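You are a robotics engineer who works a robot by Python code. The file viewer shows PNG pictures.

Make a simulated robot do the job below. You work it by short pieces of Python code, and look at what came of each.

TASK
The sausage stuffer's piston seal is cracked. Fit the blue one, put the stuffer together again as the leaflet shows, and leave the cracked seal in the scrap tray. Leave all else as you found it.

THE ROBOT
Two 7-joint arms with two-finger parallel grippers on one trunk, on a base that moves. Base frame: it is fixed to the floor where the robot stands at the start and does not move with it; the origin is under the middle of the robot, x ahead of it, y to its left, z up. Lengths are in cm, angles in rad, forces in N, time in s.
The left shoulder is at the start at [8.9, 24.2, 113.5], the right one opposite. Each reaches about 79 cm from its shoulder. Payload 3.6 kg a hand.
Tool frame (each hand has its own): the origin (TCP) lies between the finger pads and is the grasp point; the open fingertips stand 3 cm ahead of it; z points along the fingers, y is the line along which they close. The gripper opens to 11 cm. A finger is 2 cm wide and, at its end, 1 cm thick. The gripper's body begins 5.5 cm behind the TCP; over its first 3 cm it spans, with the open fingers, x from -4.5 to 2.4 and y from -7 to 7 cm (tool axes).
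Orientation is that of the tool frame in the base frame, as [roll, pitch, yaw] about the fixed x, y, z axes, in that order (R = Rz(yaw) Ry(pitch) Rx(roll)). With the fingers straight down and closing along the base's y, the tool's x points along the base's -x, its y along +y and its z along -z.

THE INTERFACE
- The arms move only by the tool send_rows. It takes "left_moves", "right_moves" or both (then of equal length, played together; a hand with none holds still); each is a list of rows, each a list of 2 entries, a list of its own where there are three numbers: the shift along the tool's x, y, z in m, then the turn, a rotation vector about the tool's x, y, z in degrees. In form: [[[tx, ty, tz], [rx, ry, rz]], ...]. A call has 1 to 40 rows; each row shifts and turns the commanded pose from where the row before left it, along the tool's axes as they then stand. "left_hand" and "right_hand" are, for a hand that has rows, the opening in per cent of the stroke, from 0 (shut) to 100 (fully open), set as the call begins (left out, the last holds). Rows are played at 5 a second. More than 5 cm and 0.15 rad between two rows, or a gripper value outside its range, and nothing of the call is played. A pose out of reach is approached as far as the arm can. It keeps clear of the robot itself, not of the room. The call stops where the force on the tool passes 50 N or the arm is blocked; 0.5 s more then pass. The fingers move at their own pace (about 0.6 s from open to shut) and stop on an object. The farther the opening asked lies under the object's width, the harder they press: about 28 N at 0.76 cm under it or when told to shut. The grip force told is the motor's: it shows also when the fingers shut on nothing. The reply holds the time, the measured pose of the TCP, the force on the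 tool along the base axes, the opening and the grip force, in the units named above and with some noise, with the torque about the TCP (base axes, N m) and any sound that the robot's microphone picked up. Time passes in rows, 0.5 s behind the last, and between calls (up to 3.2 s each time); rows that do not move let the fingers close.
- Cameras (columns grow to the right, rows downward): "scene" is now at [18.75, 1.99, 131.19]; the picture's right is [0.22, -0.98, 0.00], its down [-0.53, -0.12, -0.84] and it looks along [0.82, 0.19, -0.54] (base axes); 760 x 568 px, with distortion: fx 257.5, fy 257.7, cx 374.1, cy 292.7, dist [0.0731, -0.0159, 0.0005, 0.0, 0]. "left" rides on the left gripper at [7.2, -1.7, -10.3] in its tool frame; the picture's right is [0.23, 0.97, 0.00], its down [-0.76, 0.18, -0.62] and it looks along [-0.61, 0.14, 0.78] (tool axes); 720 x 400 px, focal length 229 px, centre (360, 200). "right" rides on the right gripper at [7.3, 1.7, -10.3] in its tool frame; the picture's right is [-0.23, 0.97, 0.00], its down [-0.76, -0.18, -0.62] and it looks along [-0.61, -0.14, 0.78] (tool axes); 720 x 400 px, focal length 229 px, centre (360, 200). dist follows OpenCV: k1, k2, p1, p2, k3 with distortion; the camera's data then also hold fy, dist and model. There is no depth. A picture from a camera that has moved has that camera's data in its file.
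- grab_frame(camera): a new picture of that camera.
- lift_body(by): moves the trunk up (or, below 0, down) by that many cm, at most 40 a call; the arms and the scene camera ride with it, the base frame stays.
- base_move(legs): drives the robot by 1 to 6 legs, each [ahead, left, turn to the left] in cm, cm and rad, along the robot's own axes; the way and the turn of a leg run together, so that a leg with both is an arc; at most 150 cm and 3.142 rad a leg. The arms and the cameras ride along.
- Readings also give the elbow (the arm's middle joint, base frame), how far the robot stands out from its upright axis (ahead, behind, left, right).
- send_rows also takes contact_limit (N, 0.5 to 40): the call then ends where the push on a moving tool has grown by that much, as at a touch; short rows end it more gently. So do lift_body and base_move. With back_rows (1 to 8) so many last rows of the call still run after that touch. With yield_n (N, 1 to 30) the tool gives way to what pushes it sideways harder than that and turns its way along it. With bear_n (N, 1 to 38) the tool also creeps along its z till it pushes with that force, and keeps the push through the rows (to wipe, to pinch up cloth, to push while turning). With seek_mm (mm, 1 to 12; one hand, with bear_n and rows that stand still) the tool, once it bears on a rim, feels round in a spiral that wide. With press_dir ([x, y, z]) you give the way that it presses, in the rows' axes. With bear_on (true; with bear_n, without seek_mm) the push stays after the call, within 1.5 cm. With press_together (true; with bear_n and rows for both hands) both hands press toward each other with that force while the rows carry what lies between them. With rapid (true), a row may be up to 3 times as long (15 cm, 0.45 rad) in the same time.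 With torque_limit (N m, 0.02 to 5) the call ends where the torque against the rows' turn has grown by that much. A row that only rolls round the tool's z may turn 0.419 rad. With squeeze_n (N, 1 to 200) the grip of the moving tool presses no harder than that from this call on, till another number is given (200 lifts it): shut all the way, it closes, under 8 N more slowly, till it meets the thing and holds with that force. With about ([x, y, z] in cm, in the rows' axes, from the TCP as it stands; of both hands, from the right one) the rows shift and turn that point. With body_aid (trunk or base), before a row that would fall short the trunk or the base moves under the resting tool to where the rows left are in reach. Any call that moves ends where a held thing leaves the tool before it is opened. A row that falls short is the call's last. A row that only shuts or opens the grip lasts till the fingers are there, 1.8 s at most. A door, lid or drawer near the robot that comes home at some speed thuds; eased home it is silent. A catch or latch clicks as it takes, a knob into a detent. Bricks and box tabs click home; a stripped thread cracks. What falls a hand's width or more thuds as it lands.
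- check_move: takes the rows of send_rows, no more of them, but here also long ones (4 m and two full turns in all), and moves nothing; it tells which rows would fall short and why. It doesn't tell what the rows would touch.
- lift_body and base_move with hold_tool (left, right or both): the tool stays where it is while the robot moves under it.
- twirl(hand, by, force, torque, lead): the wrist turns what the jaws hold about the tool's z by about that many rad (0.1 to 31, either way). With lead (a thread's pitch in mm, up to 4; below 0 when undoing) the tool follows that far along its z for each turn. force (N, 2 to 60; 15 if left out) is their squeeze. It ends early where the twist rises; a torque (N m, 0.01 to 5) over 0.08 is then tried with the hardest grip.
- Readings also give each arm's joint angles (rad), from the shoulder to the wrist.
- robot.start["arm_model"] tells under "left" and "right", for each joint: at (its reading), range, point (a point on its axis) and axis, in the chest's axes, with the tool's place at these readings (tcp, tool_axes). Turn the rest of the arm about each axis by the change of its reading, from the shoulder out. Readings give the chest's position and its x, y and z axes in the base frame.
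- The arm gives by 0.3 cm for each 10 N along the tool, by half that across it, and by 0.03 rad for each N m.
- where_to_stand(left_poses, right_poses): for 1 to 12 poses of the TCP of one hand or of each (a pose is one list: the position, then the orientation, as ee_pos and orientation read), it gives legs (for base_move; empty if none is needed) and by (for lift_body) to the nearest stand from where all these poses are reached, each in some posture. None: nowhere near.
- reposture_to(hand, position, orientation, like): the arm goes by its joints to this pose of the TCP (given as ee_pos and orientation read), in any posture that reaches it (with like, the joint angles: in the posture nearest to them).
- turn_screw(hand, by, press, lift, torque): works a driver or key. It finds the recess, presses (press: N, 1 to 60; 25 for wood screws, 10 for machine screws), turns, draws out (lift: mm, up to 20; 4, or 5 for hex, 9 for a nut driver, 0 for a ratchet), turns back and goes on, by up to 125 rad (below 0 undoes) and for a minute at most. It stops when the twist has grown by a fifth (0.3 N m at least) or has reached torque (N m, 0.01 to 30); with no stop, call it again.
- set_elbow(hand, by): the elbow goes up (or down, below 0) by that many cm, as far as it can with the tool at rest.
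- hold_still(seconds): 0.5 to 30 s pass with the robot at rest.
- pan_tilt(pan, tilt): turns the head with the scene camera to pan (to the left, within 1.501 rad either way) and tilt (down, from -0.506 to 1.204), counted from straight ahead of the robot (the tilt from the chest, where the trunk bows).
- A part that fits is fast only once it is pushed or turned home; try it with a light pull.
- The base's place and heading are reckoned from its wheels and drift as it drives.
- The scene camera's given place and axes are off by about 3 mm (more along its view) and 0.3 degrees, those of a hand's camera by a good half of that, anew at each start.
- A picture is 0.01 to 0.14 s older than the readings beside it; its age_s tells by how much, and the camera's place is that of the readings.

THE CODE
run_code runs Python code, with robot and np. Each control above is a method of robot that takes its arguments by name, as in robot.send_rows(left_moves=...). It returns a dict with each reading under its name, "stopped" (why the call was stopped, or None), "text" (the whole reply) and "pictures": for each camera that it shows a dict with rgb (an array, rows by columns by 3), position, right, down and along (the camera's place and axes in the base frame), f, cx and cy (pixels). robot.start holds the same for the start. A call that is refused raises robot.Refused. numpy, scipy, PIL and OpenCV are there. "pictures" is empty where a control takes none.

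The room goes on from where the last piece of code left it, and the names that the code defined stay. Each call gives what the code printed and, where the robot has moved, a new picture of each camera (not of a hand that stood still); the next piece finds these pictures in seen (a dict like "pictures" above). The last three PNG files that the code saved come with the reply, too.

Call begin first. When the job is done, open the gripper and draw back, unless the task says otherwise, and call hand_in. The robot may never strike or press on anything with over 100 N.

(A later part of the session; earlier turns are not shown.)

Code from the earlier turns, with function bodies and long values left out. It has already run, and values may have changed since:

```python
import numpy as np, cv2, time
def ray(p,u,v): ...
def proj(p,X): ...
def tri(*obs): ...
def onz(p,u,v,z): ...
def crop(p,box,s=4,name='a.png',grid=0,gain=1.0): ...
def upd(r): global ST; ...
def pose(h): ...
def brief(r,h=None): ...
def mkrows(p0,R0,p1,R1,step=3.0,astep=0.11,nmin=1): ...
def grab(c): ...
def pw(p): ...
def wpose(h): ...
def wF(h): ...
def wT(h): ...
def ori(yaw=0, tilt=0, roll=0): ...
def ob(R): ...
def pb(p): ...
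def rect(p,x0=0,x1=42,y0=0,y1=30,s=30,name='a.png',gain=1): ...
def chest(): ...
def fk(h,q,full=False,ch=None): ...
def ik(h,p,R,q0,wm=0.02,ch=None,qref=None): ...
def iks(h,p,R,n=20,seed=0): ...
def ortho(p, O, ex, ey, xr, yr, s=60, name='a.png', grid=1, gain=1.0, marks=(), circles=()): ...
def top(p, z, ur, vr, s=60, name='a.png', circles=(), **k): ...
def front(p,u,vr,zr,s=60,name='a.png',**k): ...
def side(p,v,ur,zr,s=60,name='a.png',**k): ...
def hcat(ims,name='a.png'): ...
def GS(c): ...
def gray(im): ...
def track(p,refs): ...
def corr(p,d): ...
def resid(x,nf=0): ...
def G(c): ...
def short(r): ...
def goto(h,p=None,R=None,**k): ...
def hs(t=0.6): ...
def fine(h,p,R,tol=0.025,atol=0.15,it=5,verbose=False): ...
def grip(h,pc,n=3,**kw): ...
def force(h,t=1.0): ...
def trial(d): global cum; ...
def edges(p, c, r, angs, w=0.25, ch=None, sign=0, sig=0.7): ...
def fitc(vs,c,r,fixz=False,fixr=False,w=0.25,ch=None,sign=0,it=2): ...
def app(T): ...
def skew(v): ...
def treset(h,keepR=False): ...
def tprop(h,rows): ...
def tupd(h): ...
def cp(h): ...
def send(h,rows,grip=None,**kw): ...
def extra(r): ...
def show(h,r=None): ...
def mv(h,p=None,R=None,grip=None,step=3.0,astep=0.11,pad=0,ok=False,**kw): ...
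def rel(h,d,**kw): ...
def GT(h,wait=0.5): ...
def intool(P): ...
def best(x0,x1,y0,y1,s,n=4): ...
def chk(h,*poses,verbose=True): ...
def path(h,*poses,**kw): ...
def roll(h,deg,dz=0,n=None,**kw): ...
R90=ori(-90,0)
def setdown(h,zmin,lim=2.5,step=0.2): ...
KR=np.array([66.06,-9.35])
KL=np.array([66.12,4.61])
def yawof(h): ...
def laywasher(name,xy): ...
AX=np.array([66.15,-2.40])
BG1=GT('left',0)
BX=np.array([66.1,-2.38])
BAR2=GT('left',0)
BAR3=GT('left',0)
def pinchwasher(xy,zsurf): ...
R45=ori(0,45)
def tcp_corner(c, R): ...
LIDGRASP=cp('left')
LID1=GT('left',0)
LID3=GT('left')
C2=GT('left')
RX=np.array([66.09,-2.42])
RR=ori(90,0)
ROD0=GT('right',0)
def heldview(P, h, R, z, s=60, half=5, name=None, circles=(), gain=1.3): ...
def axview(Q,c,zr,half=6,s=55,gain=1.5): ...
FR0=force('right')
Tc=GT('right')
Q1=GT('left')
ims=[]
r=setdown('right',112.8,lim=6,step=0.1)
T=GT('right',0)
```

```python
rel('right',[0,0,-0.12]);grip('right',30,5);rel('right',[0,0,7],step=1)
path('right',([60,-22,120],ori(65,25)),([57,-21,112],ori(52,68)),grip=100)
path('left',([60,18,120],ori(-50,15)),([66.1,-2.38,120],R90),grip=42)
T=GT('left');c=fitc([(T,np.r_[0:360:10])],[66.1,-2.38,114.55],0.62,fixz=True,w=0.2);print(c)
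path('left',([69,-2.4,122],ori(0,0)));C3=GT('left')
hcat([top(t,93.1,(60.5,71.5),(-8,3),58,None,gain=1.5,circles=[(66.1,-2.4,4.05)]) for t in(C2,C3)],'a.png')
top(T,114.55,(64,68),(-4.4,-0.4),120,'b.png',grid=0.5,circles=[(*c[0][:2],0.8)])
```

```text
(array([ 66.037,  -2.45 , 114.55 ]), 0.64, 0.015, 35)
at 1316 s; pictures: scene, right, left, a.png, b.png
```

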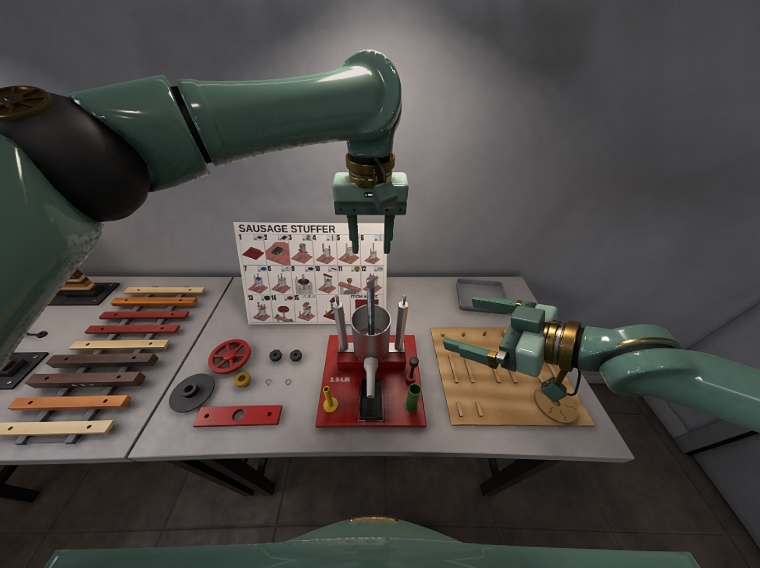

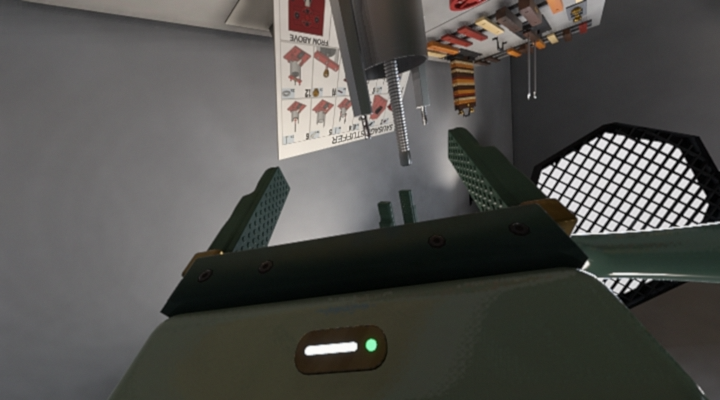

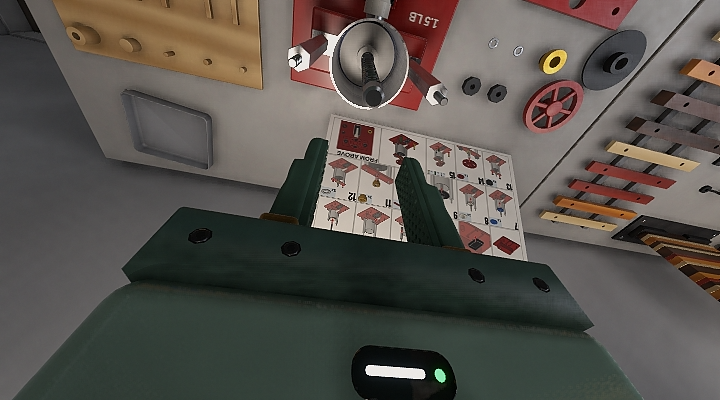

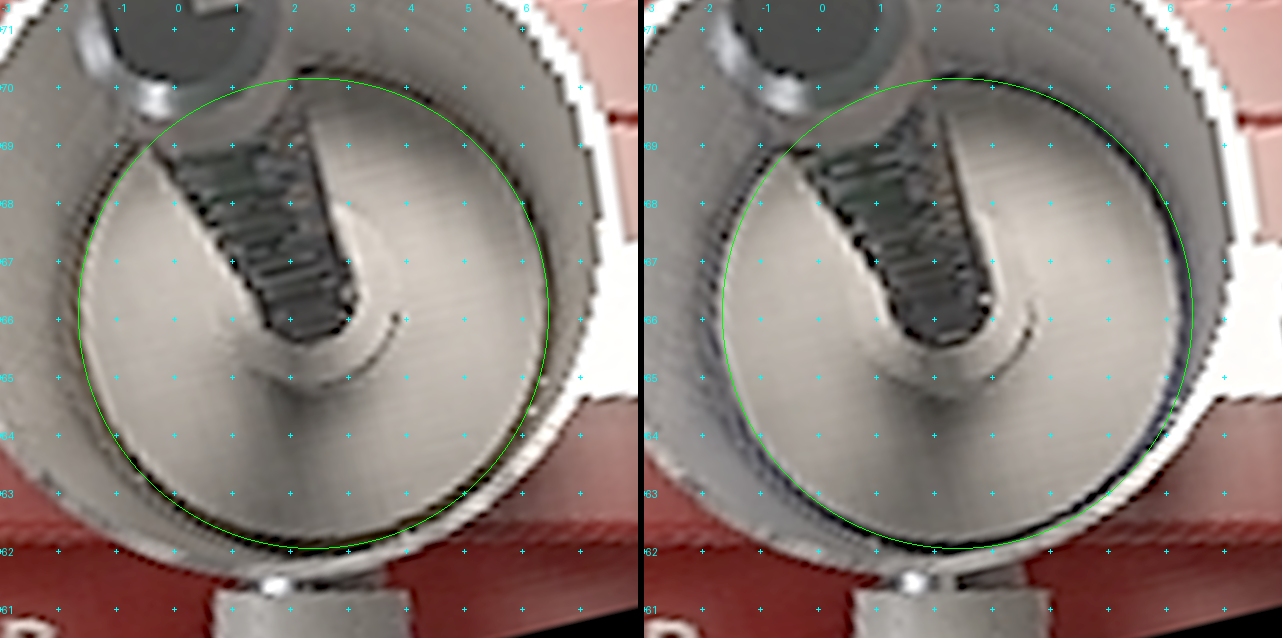

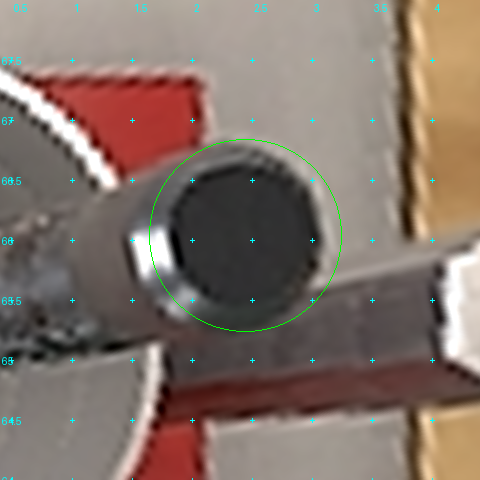

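```python
path('left',([64,20,120],ori(-10,20)),([60,36,106],ori(0,40)),([55.6,41.41,93],R45),grip=45)
pp=np.array([56.38,41.41,87.9])
mv('left',pp+[0,0,1.5],R45,step=0.8,contact_limit=3);mv('left',pp,R45,step=0.25,contact_limit=3)
F0=force('left');grip('left',0,8,squeeze_n=15);show('left');print(force('left')-F0)
rel('left',[0,0,3],step=0.5);LID4=GT('left')
qa,qb=heldview(LID3,'left',R45,0),heldview(LID4,'left',R45,0)
hcat([front(q,0,(-5.5,5.5),(-4,2.5),65,None,gain=1.8,grid=0.5) for q in(qa,qb)])
print(LIDGRASP[0])
```

```text
[left] t=1329.2 stop=None cmd=[56.395 41.375 87.941] read=[56.419 41.35  88.01 ] z=[ 0.706  0.002 -0.708] y=[-0.004  1.    -0.001] F=[ 0.9 -0.  -0.2] T=[ 0.01 -0.01  0.01] w=3.15 g=13.0 q=[ 0.92  1.34 -1.88  1.78 -0.34 -0.58  2.23]
[ 0.013 -0.066  0.19 ]
[ 64.645  -2.328 105.586]
at 1332 s; pictures: scene, left, a.png
```

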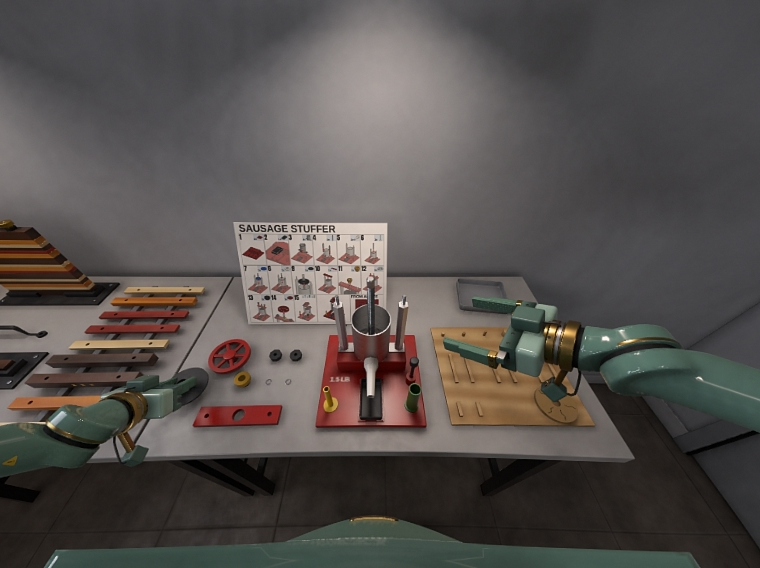

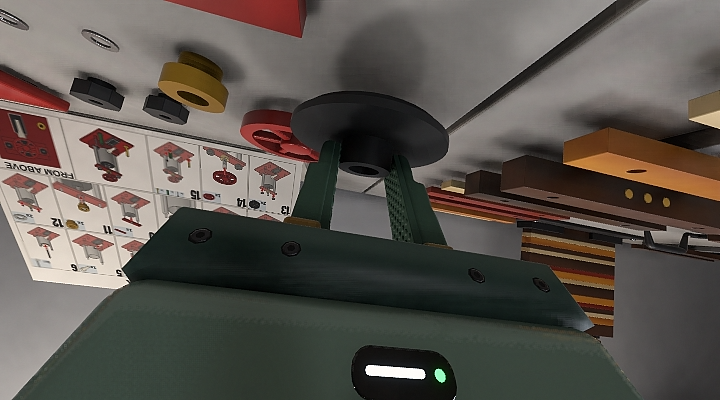

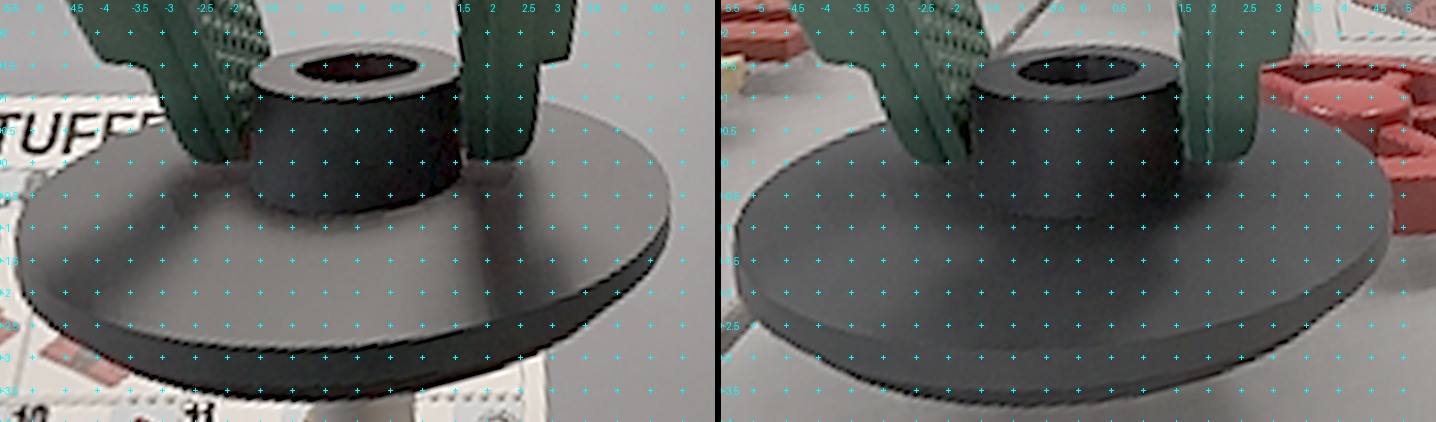

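```python
pu=np.array([64.66,-2.34,120.0])
path('left',([58,41,98],R45),([63,28,110],R45),([64.6,16,120.3],R45),(pu,R45),step=2)
F0=force('left');A=GT('left',0);Q=GT('right',0)
hcat([front(A,66.1,(-8.5,3.5),(110,120),50,None,gain=1.6,grid=0.5),axview(Q,RX,(110,120),s=50)],'a.png')
r=mv('left',[pu[0],pu[1],115.0],R45,step=0.15,contact_limit=2.5,ok=True);show('left',r);print(force('left')-F0)
if not r['stopped']:
    r=mv('left',[pu[0],pu[1],106.8],R45,step=0.4,contact_limit=3,ok=True);show('left',r)
    A=GT('left');Q=GT('right',0)
    hcat([front(A,66.1,(-8.5,3.5),(98,108),50,None,gain=1.6,grid=0.5),axview(Q,RX,(98,108),s=50)],'b.png')
```

```text
right of picture = [ 0.838 -0.546  0.   ]
[left] t=1348.7 stop=None cmd=[ 64.736  -2.36  114.981] read=[ 64.904  -2.41  114.94 ] z=[ 0.706 -0.003 -0.708] y=[ 0.004  1.    -0.001] F=[-1.2 -0.6  0. ] T=[0.07 0.01 0.01] w=3.15 g=13.4 q=[ 1.65  0.26 -1.72  1.98  1.39 -1.92  2.39]
[-0.803  0.095  0.42 ]
[left] t=1354.2 stop=None cmd=[ 64.681  -2.325 106.779] read=[ 64.73   -2.289 106.73 ] z=[ 0.706 -0.004 -0.708] y=[ 0.005  1.    -0.   ] F=[-0.8 -0.4 -0.9] T=[-0.02 -0.   -0.01] w=3.15 g=13.9 q=[ 1.5   0.24 -1.83  1.92  1.15 -1.83  2.41]
right of picture = [ 0.838 -0.546  0.   ]
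at 1355 s; pictures: scene, left, a.png, b.png
```

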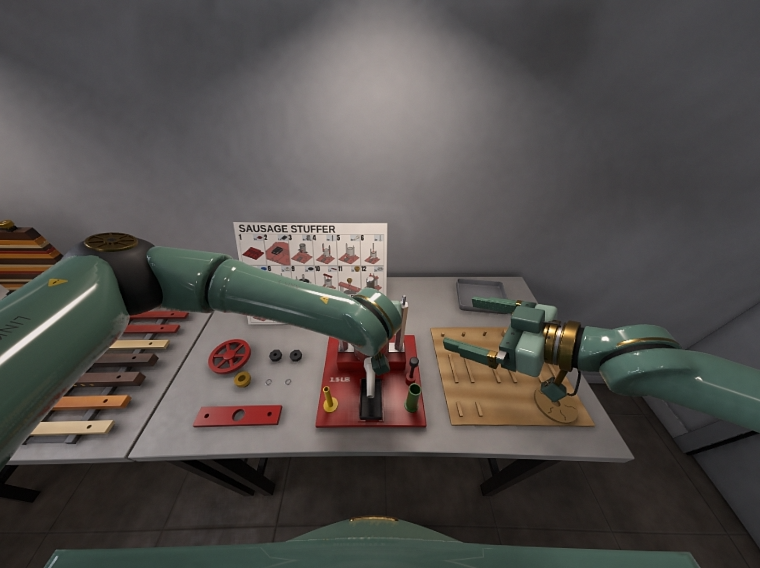

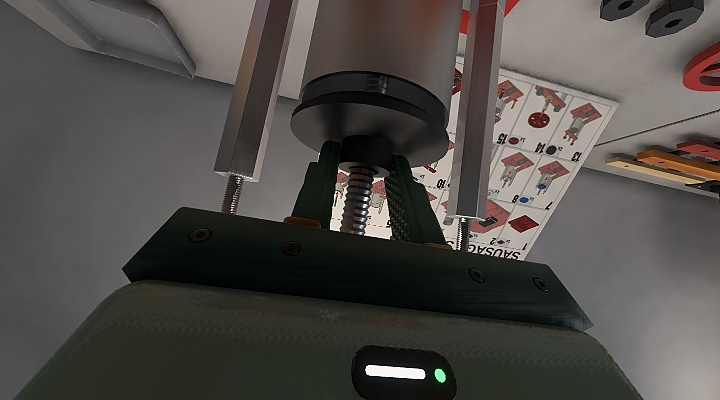

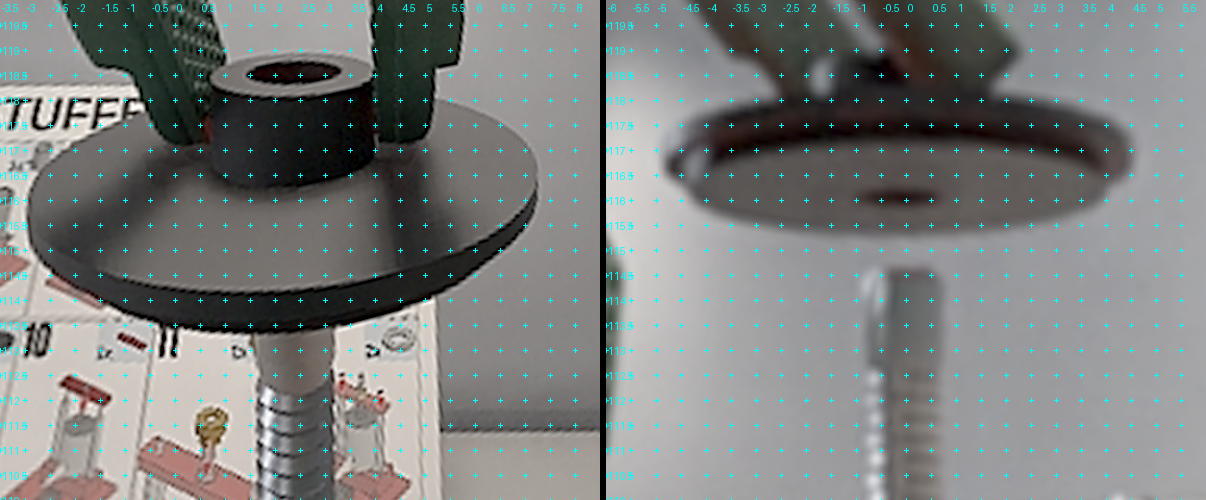

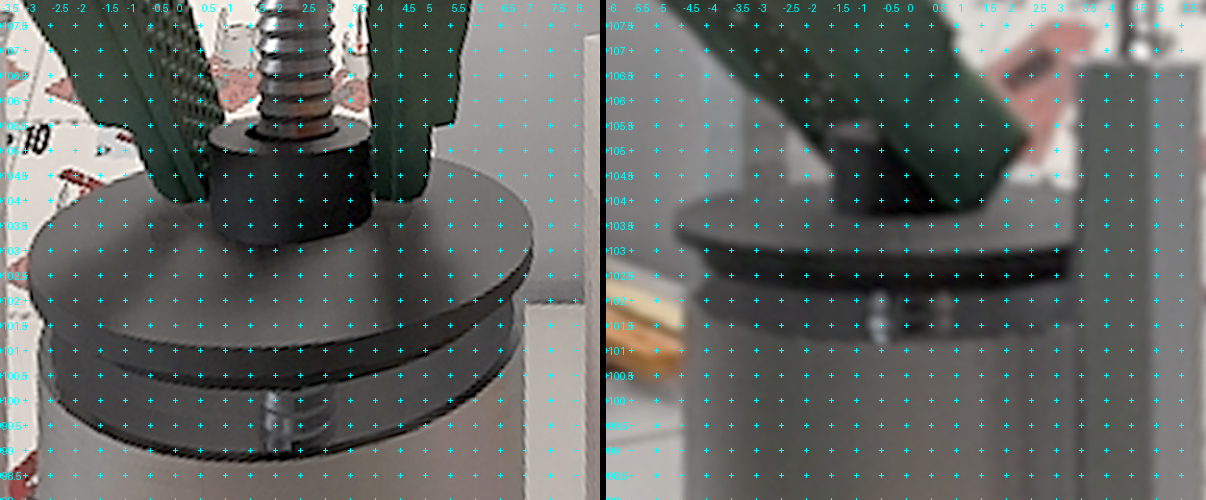

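```python
rel('left',[0,-0.08,-0.2],step=0.15,contact_limit=3)
setdown('left',105.0,lim=4,step=0.1);print(force('left')-F0)
A=GT('left');Q=GT('right',0)
hcat([front(a,66.1,(-8.5,3.5),(97,107),36,None,gain=1.6,grid=0.5) for a in(LID1,A)]+[axview(Q,RX,(97,107),s=36)],'a.png')
```

```text
[left] t=1358.4 stop=stopped in row 12 (left hand): the force on the tool changed by as much as was asked; the commanded pose now lies on the row's line, as far along as the tool got cmd=[ 64.717  -2.524 105.63 ] read=[ 64.717  -2.524 105.63 ] z=[ 0.705 -0.005 -0.709] y=[ 0.006  1.    -0.001] F=[ 0.2  0.5 -0.3] T=[ 0.01  0.02 -0.01] w=3.15 g=13.5 q=[ 1.47  0.23 -1.84  1.9   1.11 -1.81  2.41]
    stopped in row 12 (left hand) : the force on the tool changed by as much as was asked; the commanded pose now lies on the row's line, as far along as the tool got
[-0.314  0.293  0.05 ]
right of picture = [ 0.838 -0.546  0.   ]
at 1360 s; pictures: scene, left, a.png
```

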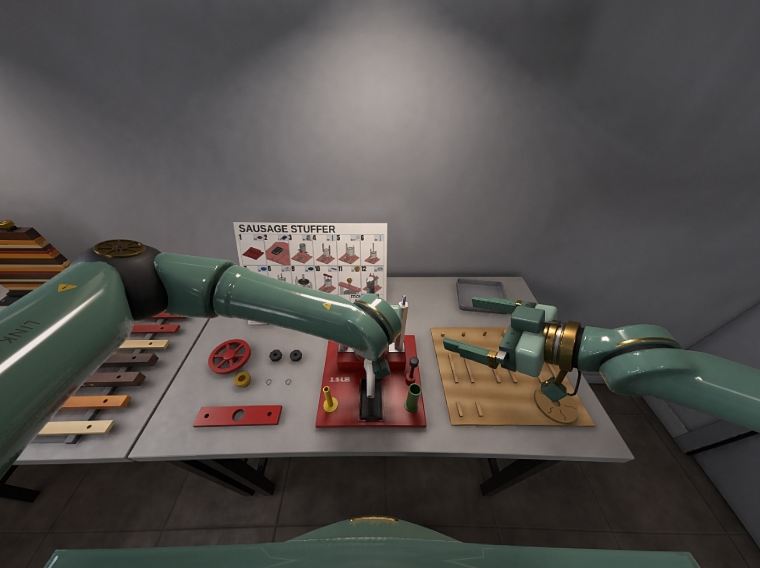

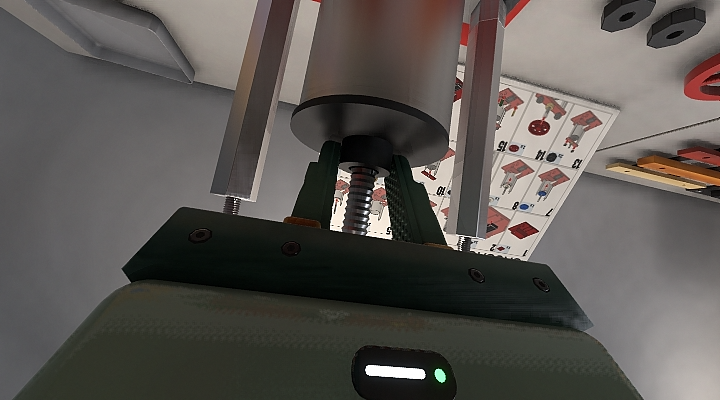

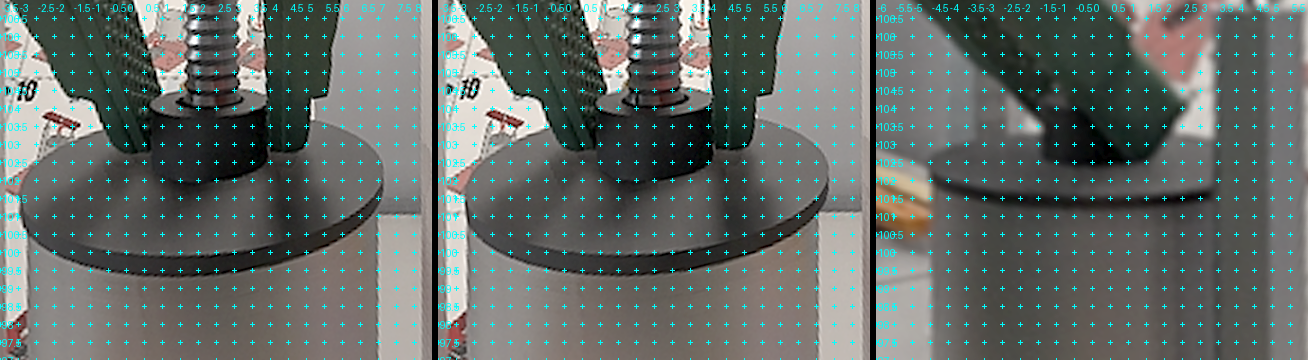

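```python
r=rel('left',[0,0,-0.5],step=0.08,contact_limit=8,ok=True);print(r['stopped'],cp('left')[0]);extra(r)
grip('left',45,5);rel('left',[0,0,0.7],step=0.4);mv('left',[58.5,-2.4,106.5],R45,step=1)
path('left',([56.5,9,108],ori(-25,35)),([54,24,104],ori(-60,10)),([52.03,28.05,93],R90),grip=55)
T=GT('left')
c0=fitc([(T,np.r_[0:360:10])],[52.03,28.05,85.2],1.3,fixz=True,w=0.4,ch=(1,-1,0),sign=1);print(c0)
top(T,85.2,(48,56),(17,39),55,'a.png',circles=[(*c0[0][:2],1.3)])
```

```text
stopped in row 6 (left hand): the force on the tool changed by as much as was asked; the commanded pose now lies on the row's line, as far along as the tool got [ 64.765  -2.538 105.59 ]
    stopped in row 6 (left hand) : the force on the tool changed by as much as was asked; the commanded pose now lies on the row's line, as far along as the tool got
(array([51.939, 28.137, 85.2  ]), 1.303, 0.008, 35)
at 1371 s; pictures: scene, left, a.png
```

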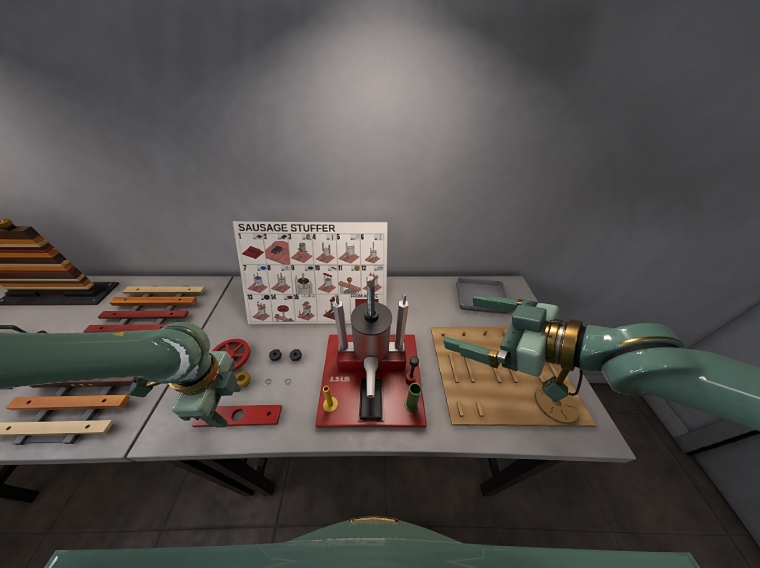

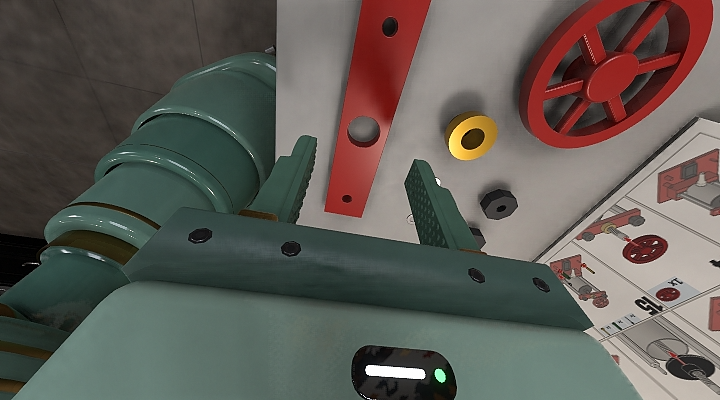

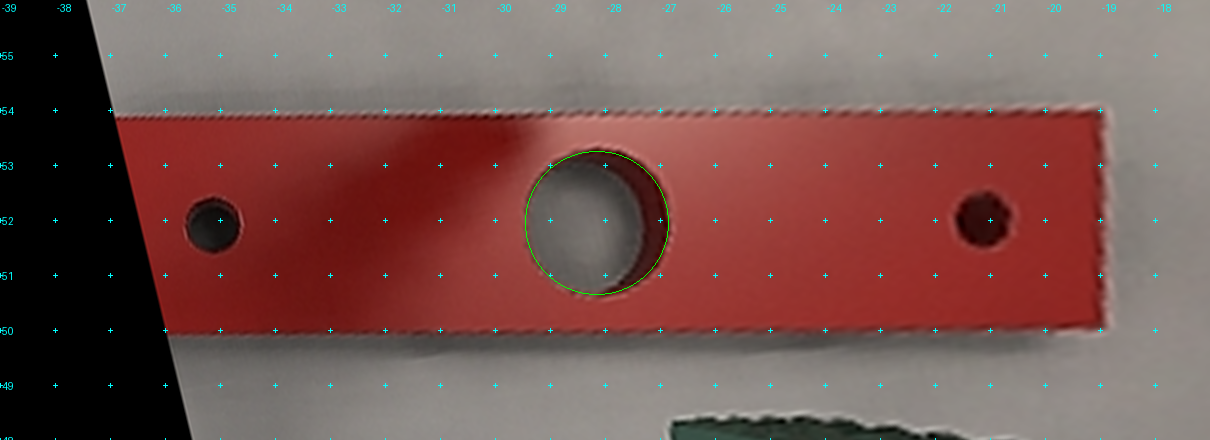

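```python
mv('left',[51.96,28.1,88.5],R90,step=1,contact_limit=3,grip=52);mv('left',[51.96,28.1,87.2],R90,step=0.25,contact_limit=3)
F0=force('left');grip('left',0,8,squeeze_n=200);show('left');print(force('left')-F0)
rel('left',[0,0,2],step=0.4);B4=GT('left')
def barholes(B):
    q=intool(B)
    return fitc([(q,np.r_[0:360:10])],[0,0,2.0],1.3,fixr=True,w=0.3,ch=(1,-1,0),sign=1,it=3)
print(barholes(BAR3),barholes(B4))
path('left',([52,28,115],R90),([60,20,120.5],R90),([*BX,120.5],R90),step=1.5)
mv('left',[*BX,113.6],R90,step=0.4,contact_limit=4)
B5=GT('left');Q=GT('right',0)
hcat([top(intool(b),2.0,(-3,9),(-2.5,2.5),70,None,gain=1.3,grid=0.5) for b in(BAR2,B5)],'a.png')
hcat([axview(Q,KR,(106,114),half=3,s=90),axview(Q,KL,(106,114),half=3,s=90)],'b.png')
show('left')
```

```text
[left] t=1377.9 stop=None cmd=[51.984 28.111 87.188] read=[52.062 28.151 87.27 ] z=[-0.003 -0.002 -1.   ] y=[ 1.     0.002 -0.003] F=[-0.8 -1.1  0.9] T=[-0.17 -0.12 -0.09] w=3.97 g=27.7 q=[ 1.37  1.   -2.15  1.89  1.39 -1.03 -0.2 ]
[-0.9  -0.22  1.15]
(array([ 0.168, -0.052,  1.747]), 1.3, 0.008, 36) (array([ 0.125, -0.043,  1.943]), 1.3, 0.009, 35)
right of picture = [ 0.754 -0.657  0.   ]
right of picture = [ 0.887 -0.461  0.   ]
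[left] t=1395.5 stop=None cmd=[ 66.1   -2.38 113.6 ] read=[ 66.234  -2.4   113.54 ] z=[-0.005 -0.002 -1.   ] y=[ 1.     0.002 -0.005] F=[ 0.2  0.3 -5.6] T=[ 0.01  0.02 -0.04] w=3.96 g=28.0 q=[ 1.84  0.14 -1.85  1.38  2.33 -1.64  0.1 ]
at 1396 s; pictures: scene, left, a.png, b.png
```

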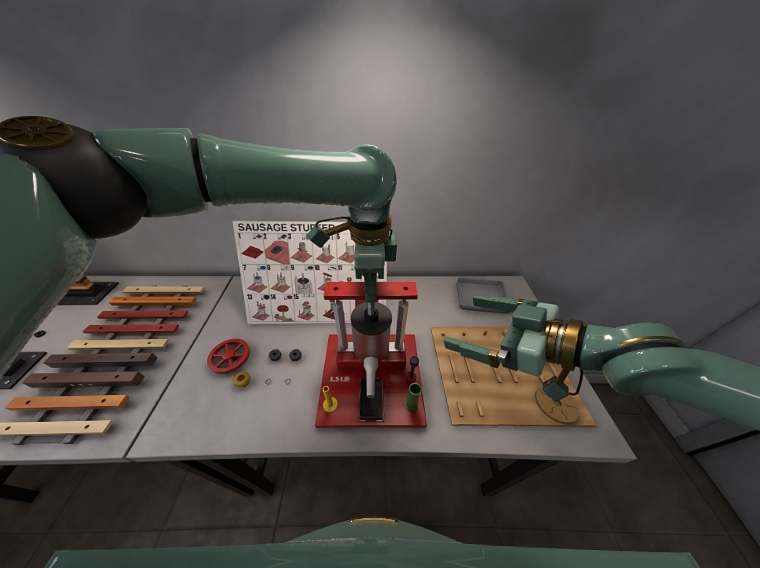

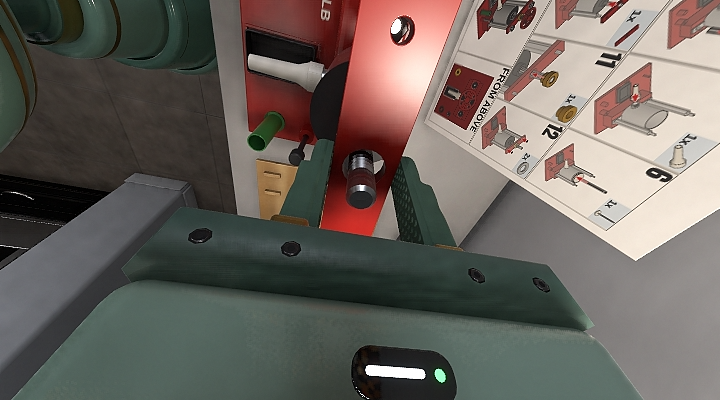

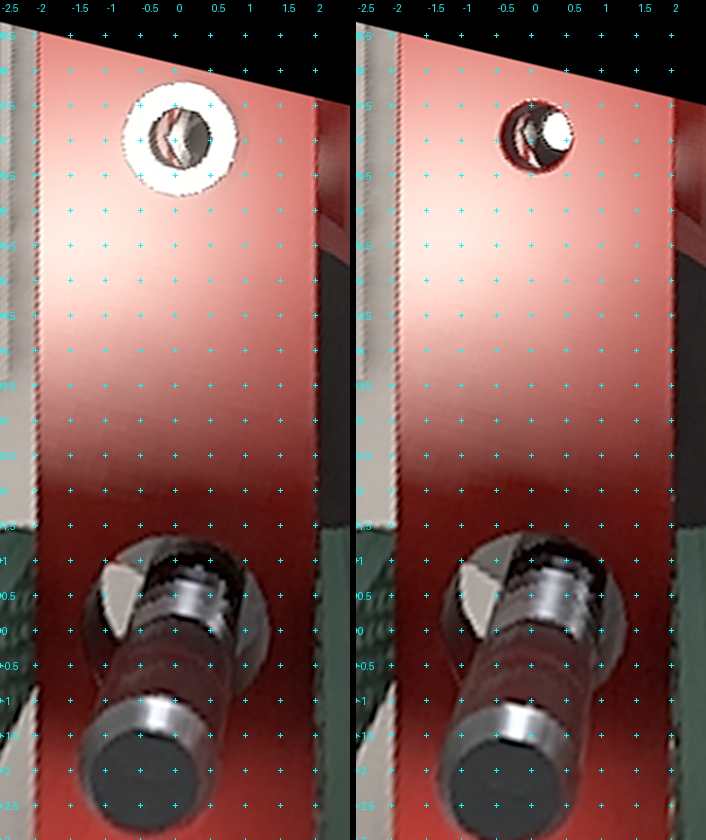

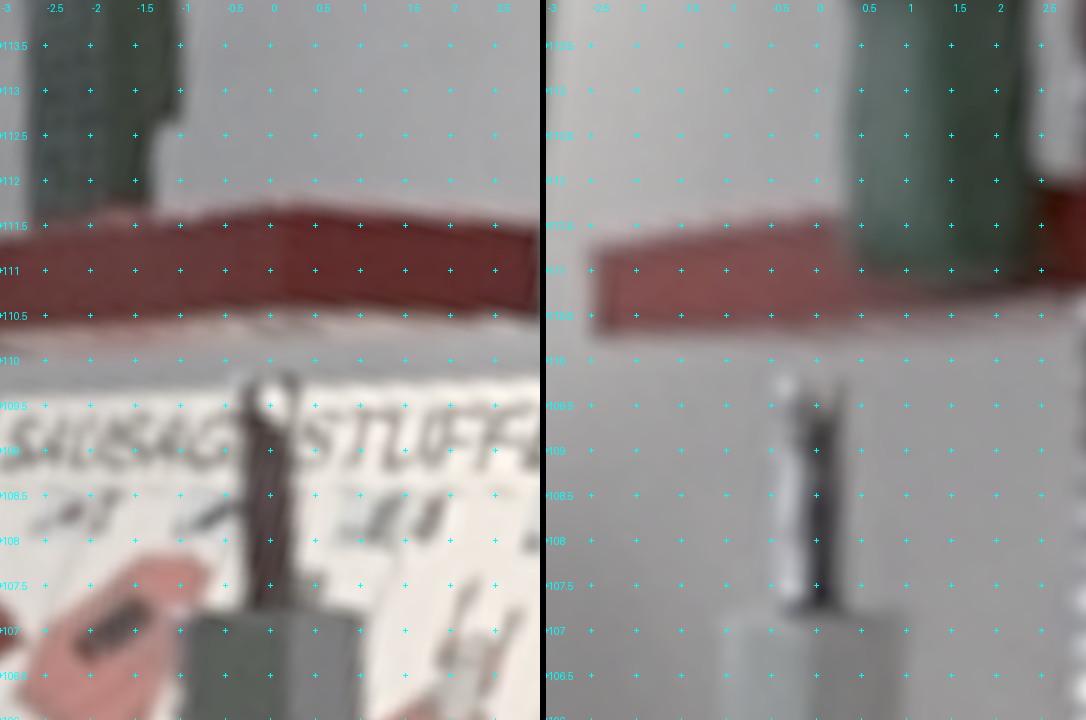

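```python
F0=force('left')
r=mv('left',[BX[0]-0.03,BX[1]+0.03,111.6],R90,step=0.1,contact_limit=3,ok=True);show('left',r);print(force('left')-F0,wT('left'))
if not r['stopped']:
    r=setdown('left',109.8,lim=7,step=0.1);print(force('left'))
B6=GT('left',0);Q=GT('right',0)
hcat([top(intool(B6),2.0,(-3,9),(-2.5,2.5),55,None,gain=1.3,grid=0.5),axview(Q,AX,(104,115),half=9,s=55)],'a.png')
```

```text
[left] t=1398.6 stop=stopped in row 8 (left hand): the force on the tool changed by as much as was asked; the commanded pose now lies on the row's line, as far along as the tool got cmd=[ 66.285  -2.476 113.   ] read=[ 66.285  -2.476 113.   ] z=[-0.005 -0.002 -1.   ] y=[ 1.     0.002 -0.005] F=[-0.4  0.4 -4.5] T=[-0.03  0.02  0.  ] w=3.96 g=27.8 q=[ 1.83  0.14 -1.85  1.38  2.31 -1.64  0.1 ]
    stopped in row 8 (left hand) : the force on the tool changed by as much as was asked; the commanded pose now lies on the row's line, as far along as the tool got
[0.033 0.499 0.53 ] [0.   0.   0.03]
right of picture = [ 0.837 -0.547  0.   ]
at 1400 s; pictures: scene, left, a.png
```

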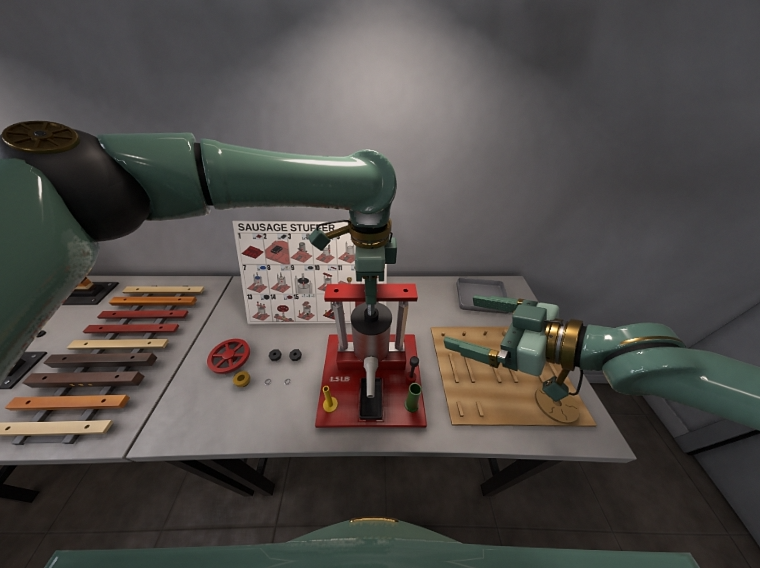

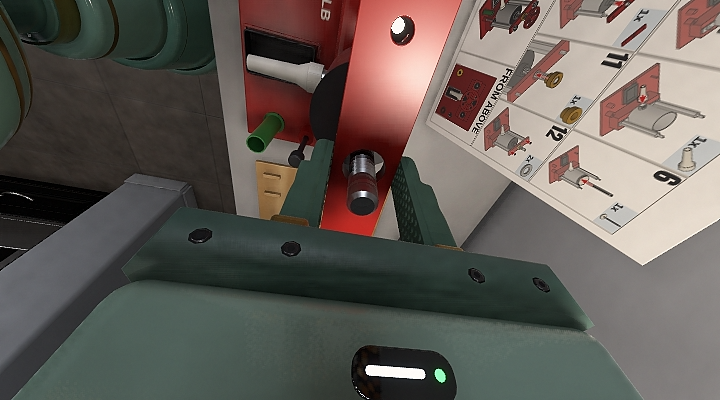

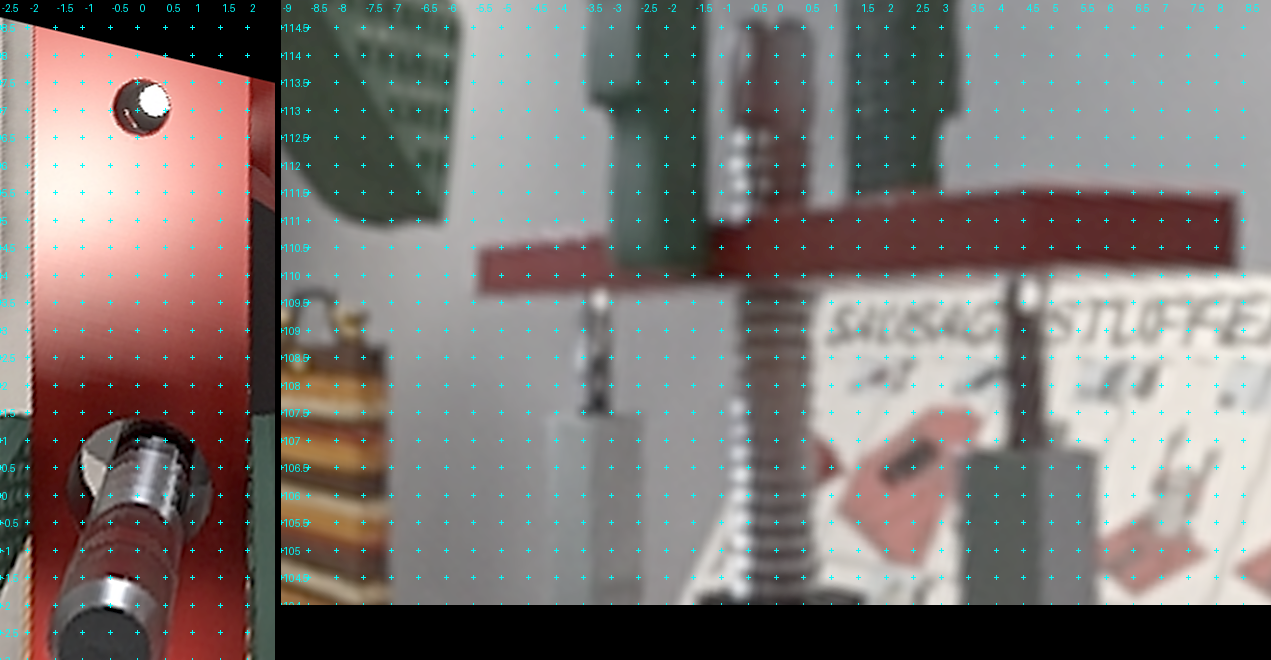

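```python
rel('left',[-0.07,0.12,0.3],step=0.15)
B7=GT('left')
r=rel('left',[0,0,-1.6],step=0.1,contact_limit=3,ok=True);show('left',r);print(force('left')-F0,wT('left'))
B8=GT('left',0)
hcat([top(intool(b),2.0,(5.8,8.3),(-1.3,1.3),200,None,gain=1.0,grid=0.25) for b in(B7,B8)],'a.png')
```

```text
[left] t=1404.5 stop=None cmd=[ 66.215  -2.356 111.7  ] read=[ 66.09   -2.433 111.79 ] z=[-0.005 -0.002 -1.   ] y=[ 1.     0.002 -0.005] F=[-0.6  0.3 -5.7] T=[-0.01  0.02 -0.01] w=3.96 g=27.8 q=[ 1.8   0.15 -1.86  1.38  2.28 -1.61  0.1 ]
[-0.33   0.121  0.12 ] [ 0.01  -0.003  0.01 ]
at 1406 s; pictures: scene, left, a.png
```

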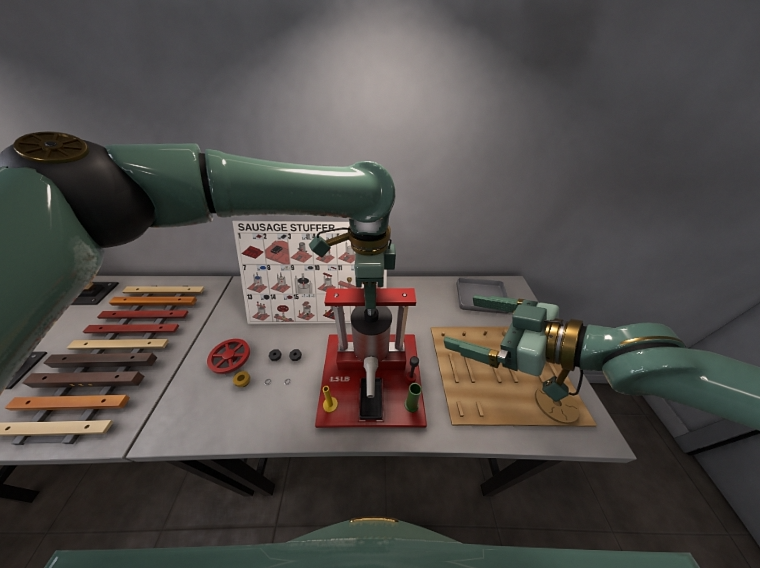

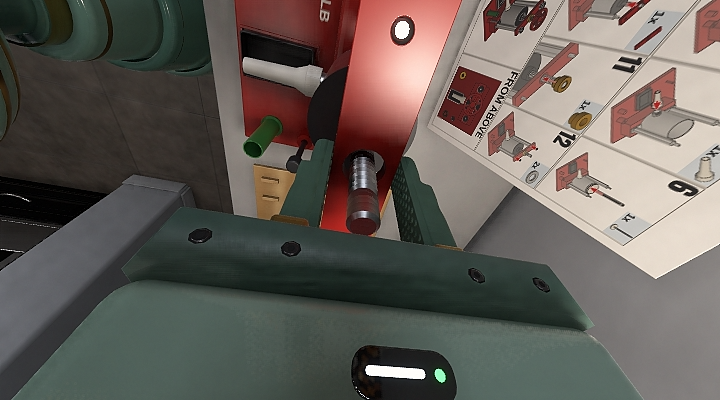

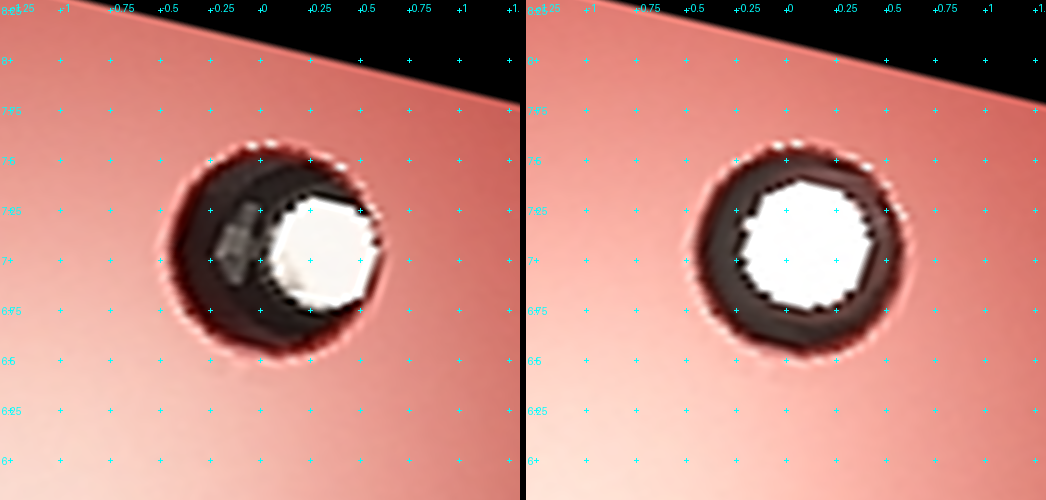

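```python
r=setdown('left',109.8,lim=7,step=0.1);rel('left',[0,0,-0.15]);print(force('left'))
grip('left',52,5);rel('left',[0,0,10],step=1)
T=GT('left');Q=GT('right',0)
top(T,108.3,(62,70),(-13,8),55,'a.png');axview(Q,AX,(104,115),half=9,s=55).save('b.png')
c=fitc([(T,np.r_[0:360:10])],[66.1,-2.38,114.55],0.62,fixz=True,w=0.2);print('rod',c)
path('left',([62,25,120],R90),([60,30,95],R90),([60,30,92],R90),grip=48)
T=GT('left');c=fitc([(T,np.r_[0:360:10])],[60,30,86.45],0.88,fixz=True,w=0.3,ch=(1,1,0),sign=1,it=3);print('bush hole',c)
top(T,86.45,(57,63),(27,33),90,'c.png',circles=[(*c[0][:2],0.88),(*c[0][:2],1.8)],grid=0.5)
```

```text
[left] t=1409.5 stop=stopped in row 18 (left hand): the force on the tool changed by as much as was asked; the commanded pose now lies on the row's line, as far along as the tool got cmd=[ 66.099  -2.363 110.45 ] read=[ 66.099  -2.363 110.45 ] z=[-0.004 -0.002 -1.   ] y=[ 1.    -0.001 -0.004] F=[-0.8  0.  -3.3] T=[-0.05  0.02 -0.06] w=3.96 g=27.8 q=[ 1.78  0.15 -1.86  1.38  2.25 -1.6   0.09]
    stopped in row 18 (left hand) : the force on the tool changed by as much as was asked; the commanded pose now lies on the row's line, as far along as the tool got
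[ 0.569  0.072 -1.76 ]
right of picture = [ 0.837 -0.547  0.   ]
rod (array([ 65.997,  -2.499, 114.55 ]), 0.644, 0.013, 34)
bush hole (array([60.163, 29.953, 86.45 ]), 0.853, 0.005, 36)
at 1421 s; pictures: scene, left, a.png, b.png, c.png
```

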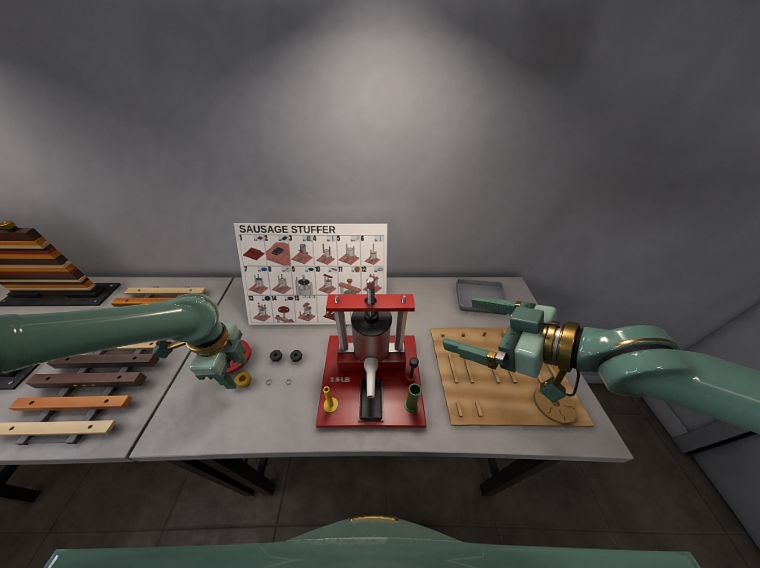

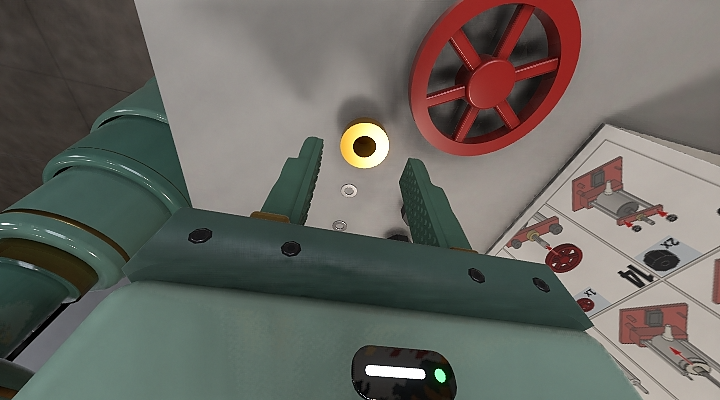

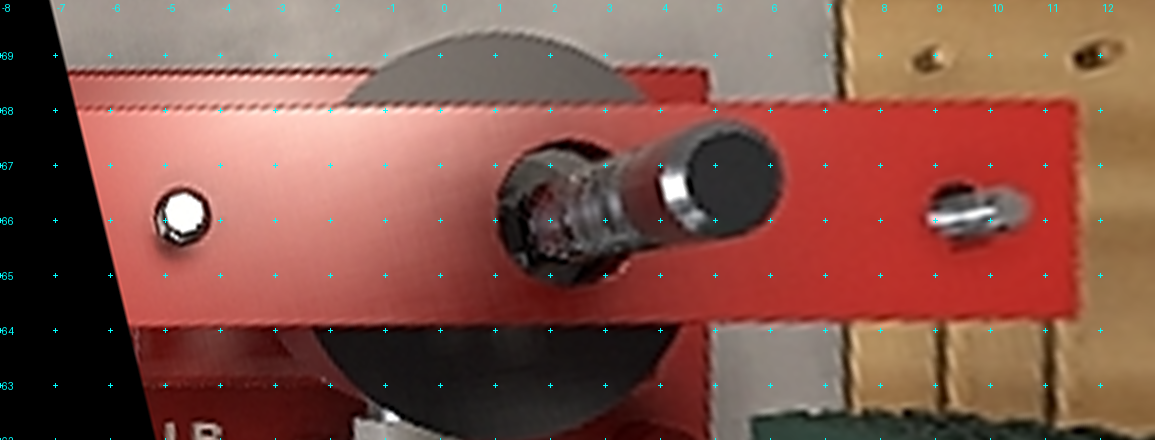

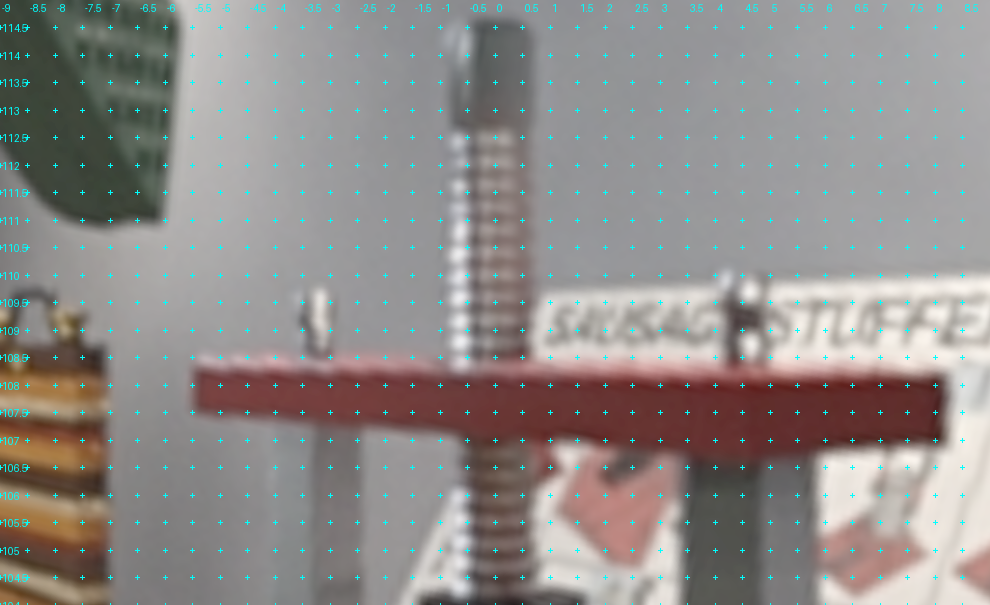

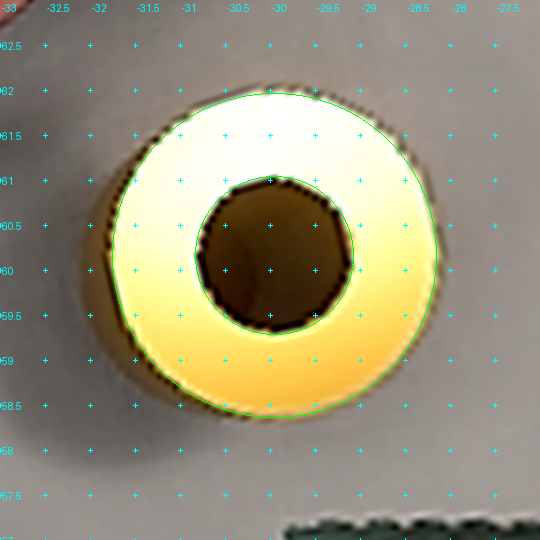

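```python
mv('left',[60.13,29.97,88.65],R90,step=0.5,contact_limit=3)
F0=force('left');grip('left',0,8,squeeze_n=15);show('left');print(force('left')-F0)
rel('left',[0,0,3],step=0.6);B=GT('left')
cb=fitc([(intool(B),np.r_[0:360:10])],[0,0,2.2],0.86,fixz=True,w=0.3,ch=(1,1,0),sign=1,it=3);print('bore in tool',cb)
print('before',fitc([(intool(BG1),np.r_[0:360:10])],[0,0,2.2],0.86,fixz=True,w=0.3,ch=(1,1,0),sign=1,it=3))
off=(R90@np.r_[cb[0][:2],0])[:2]
pu=np.array([66.02,-2.44])-off
path('left',([62,25,121],R90),([*pu,121],R90),step=2);mv('left',[*pu,119.8],R90,step=0.4,contact_limit=3)
B=GT('left');Q=GT('right',0)
hcat([top(B,114.6,(63,69),(-5.5,0.5),90,None,grid=0.5,circles=[(66.02,-2.44,0.8)]),axview(Q,AX,(112,119),half=3,s=77)])
F0=force('left',0.6)
r=mv('left',[*pu,116.5],R90,step=0.12,contact_limit=2.5,ok=True);show('left',r);print(force('left')-F0)
```

```text
[left] t=1426.0 stop=None cmd=[60.085 30.023 88.695] read=[60.019 30.101 88.73 ] z=[-0.003  0.002 -1.   ] y=[ 1.     0.001 -0.003] F=[ 0.  -0.3 -0.2] T=[-0.   -0.01  0.01] w=3.56 g=13.9 q=[ 1.26  0.93 -1.87  1.59  1.62 -1.17 -0.48]
[-0.055  0.139  0.12 ]
bore in tool (array([ 0.043, -0.031,  2.2  ]), 0.856, 0.003, 36)
before (array([-0.033,  0.008,  2.2  ]), 0.738, 0.024, 33)
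right of picture = [ 0.837 -0.547  0.   ]
[left] t=1444.1 stop=None cmd=[ 66.072  -2.479 116.495] read=[ 66.133  -2.466 116.48 ] z=[-0.003  0.002 -1.   ] y=[ 1.     0.001 -0.003] F=[ 0.3 -0.4 -0.5] T=[ 0.02 -0.03 -0.02] w=3.56 g=13.9 q=[ 1.83  0.15 -1.77  1.37  2.35 -1.75  0.15]
[-0.319  0.274 -0.47 ]
at 1445 s; pictures: scene, left, a.png
```

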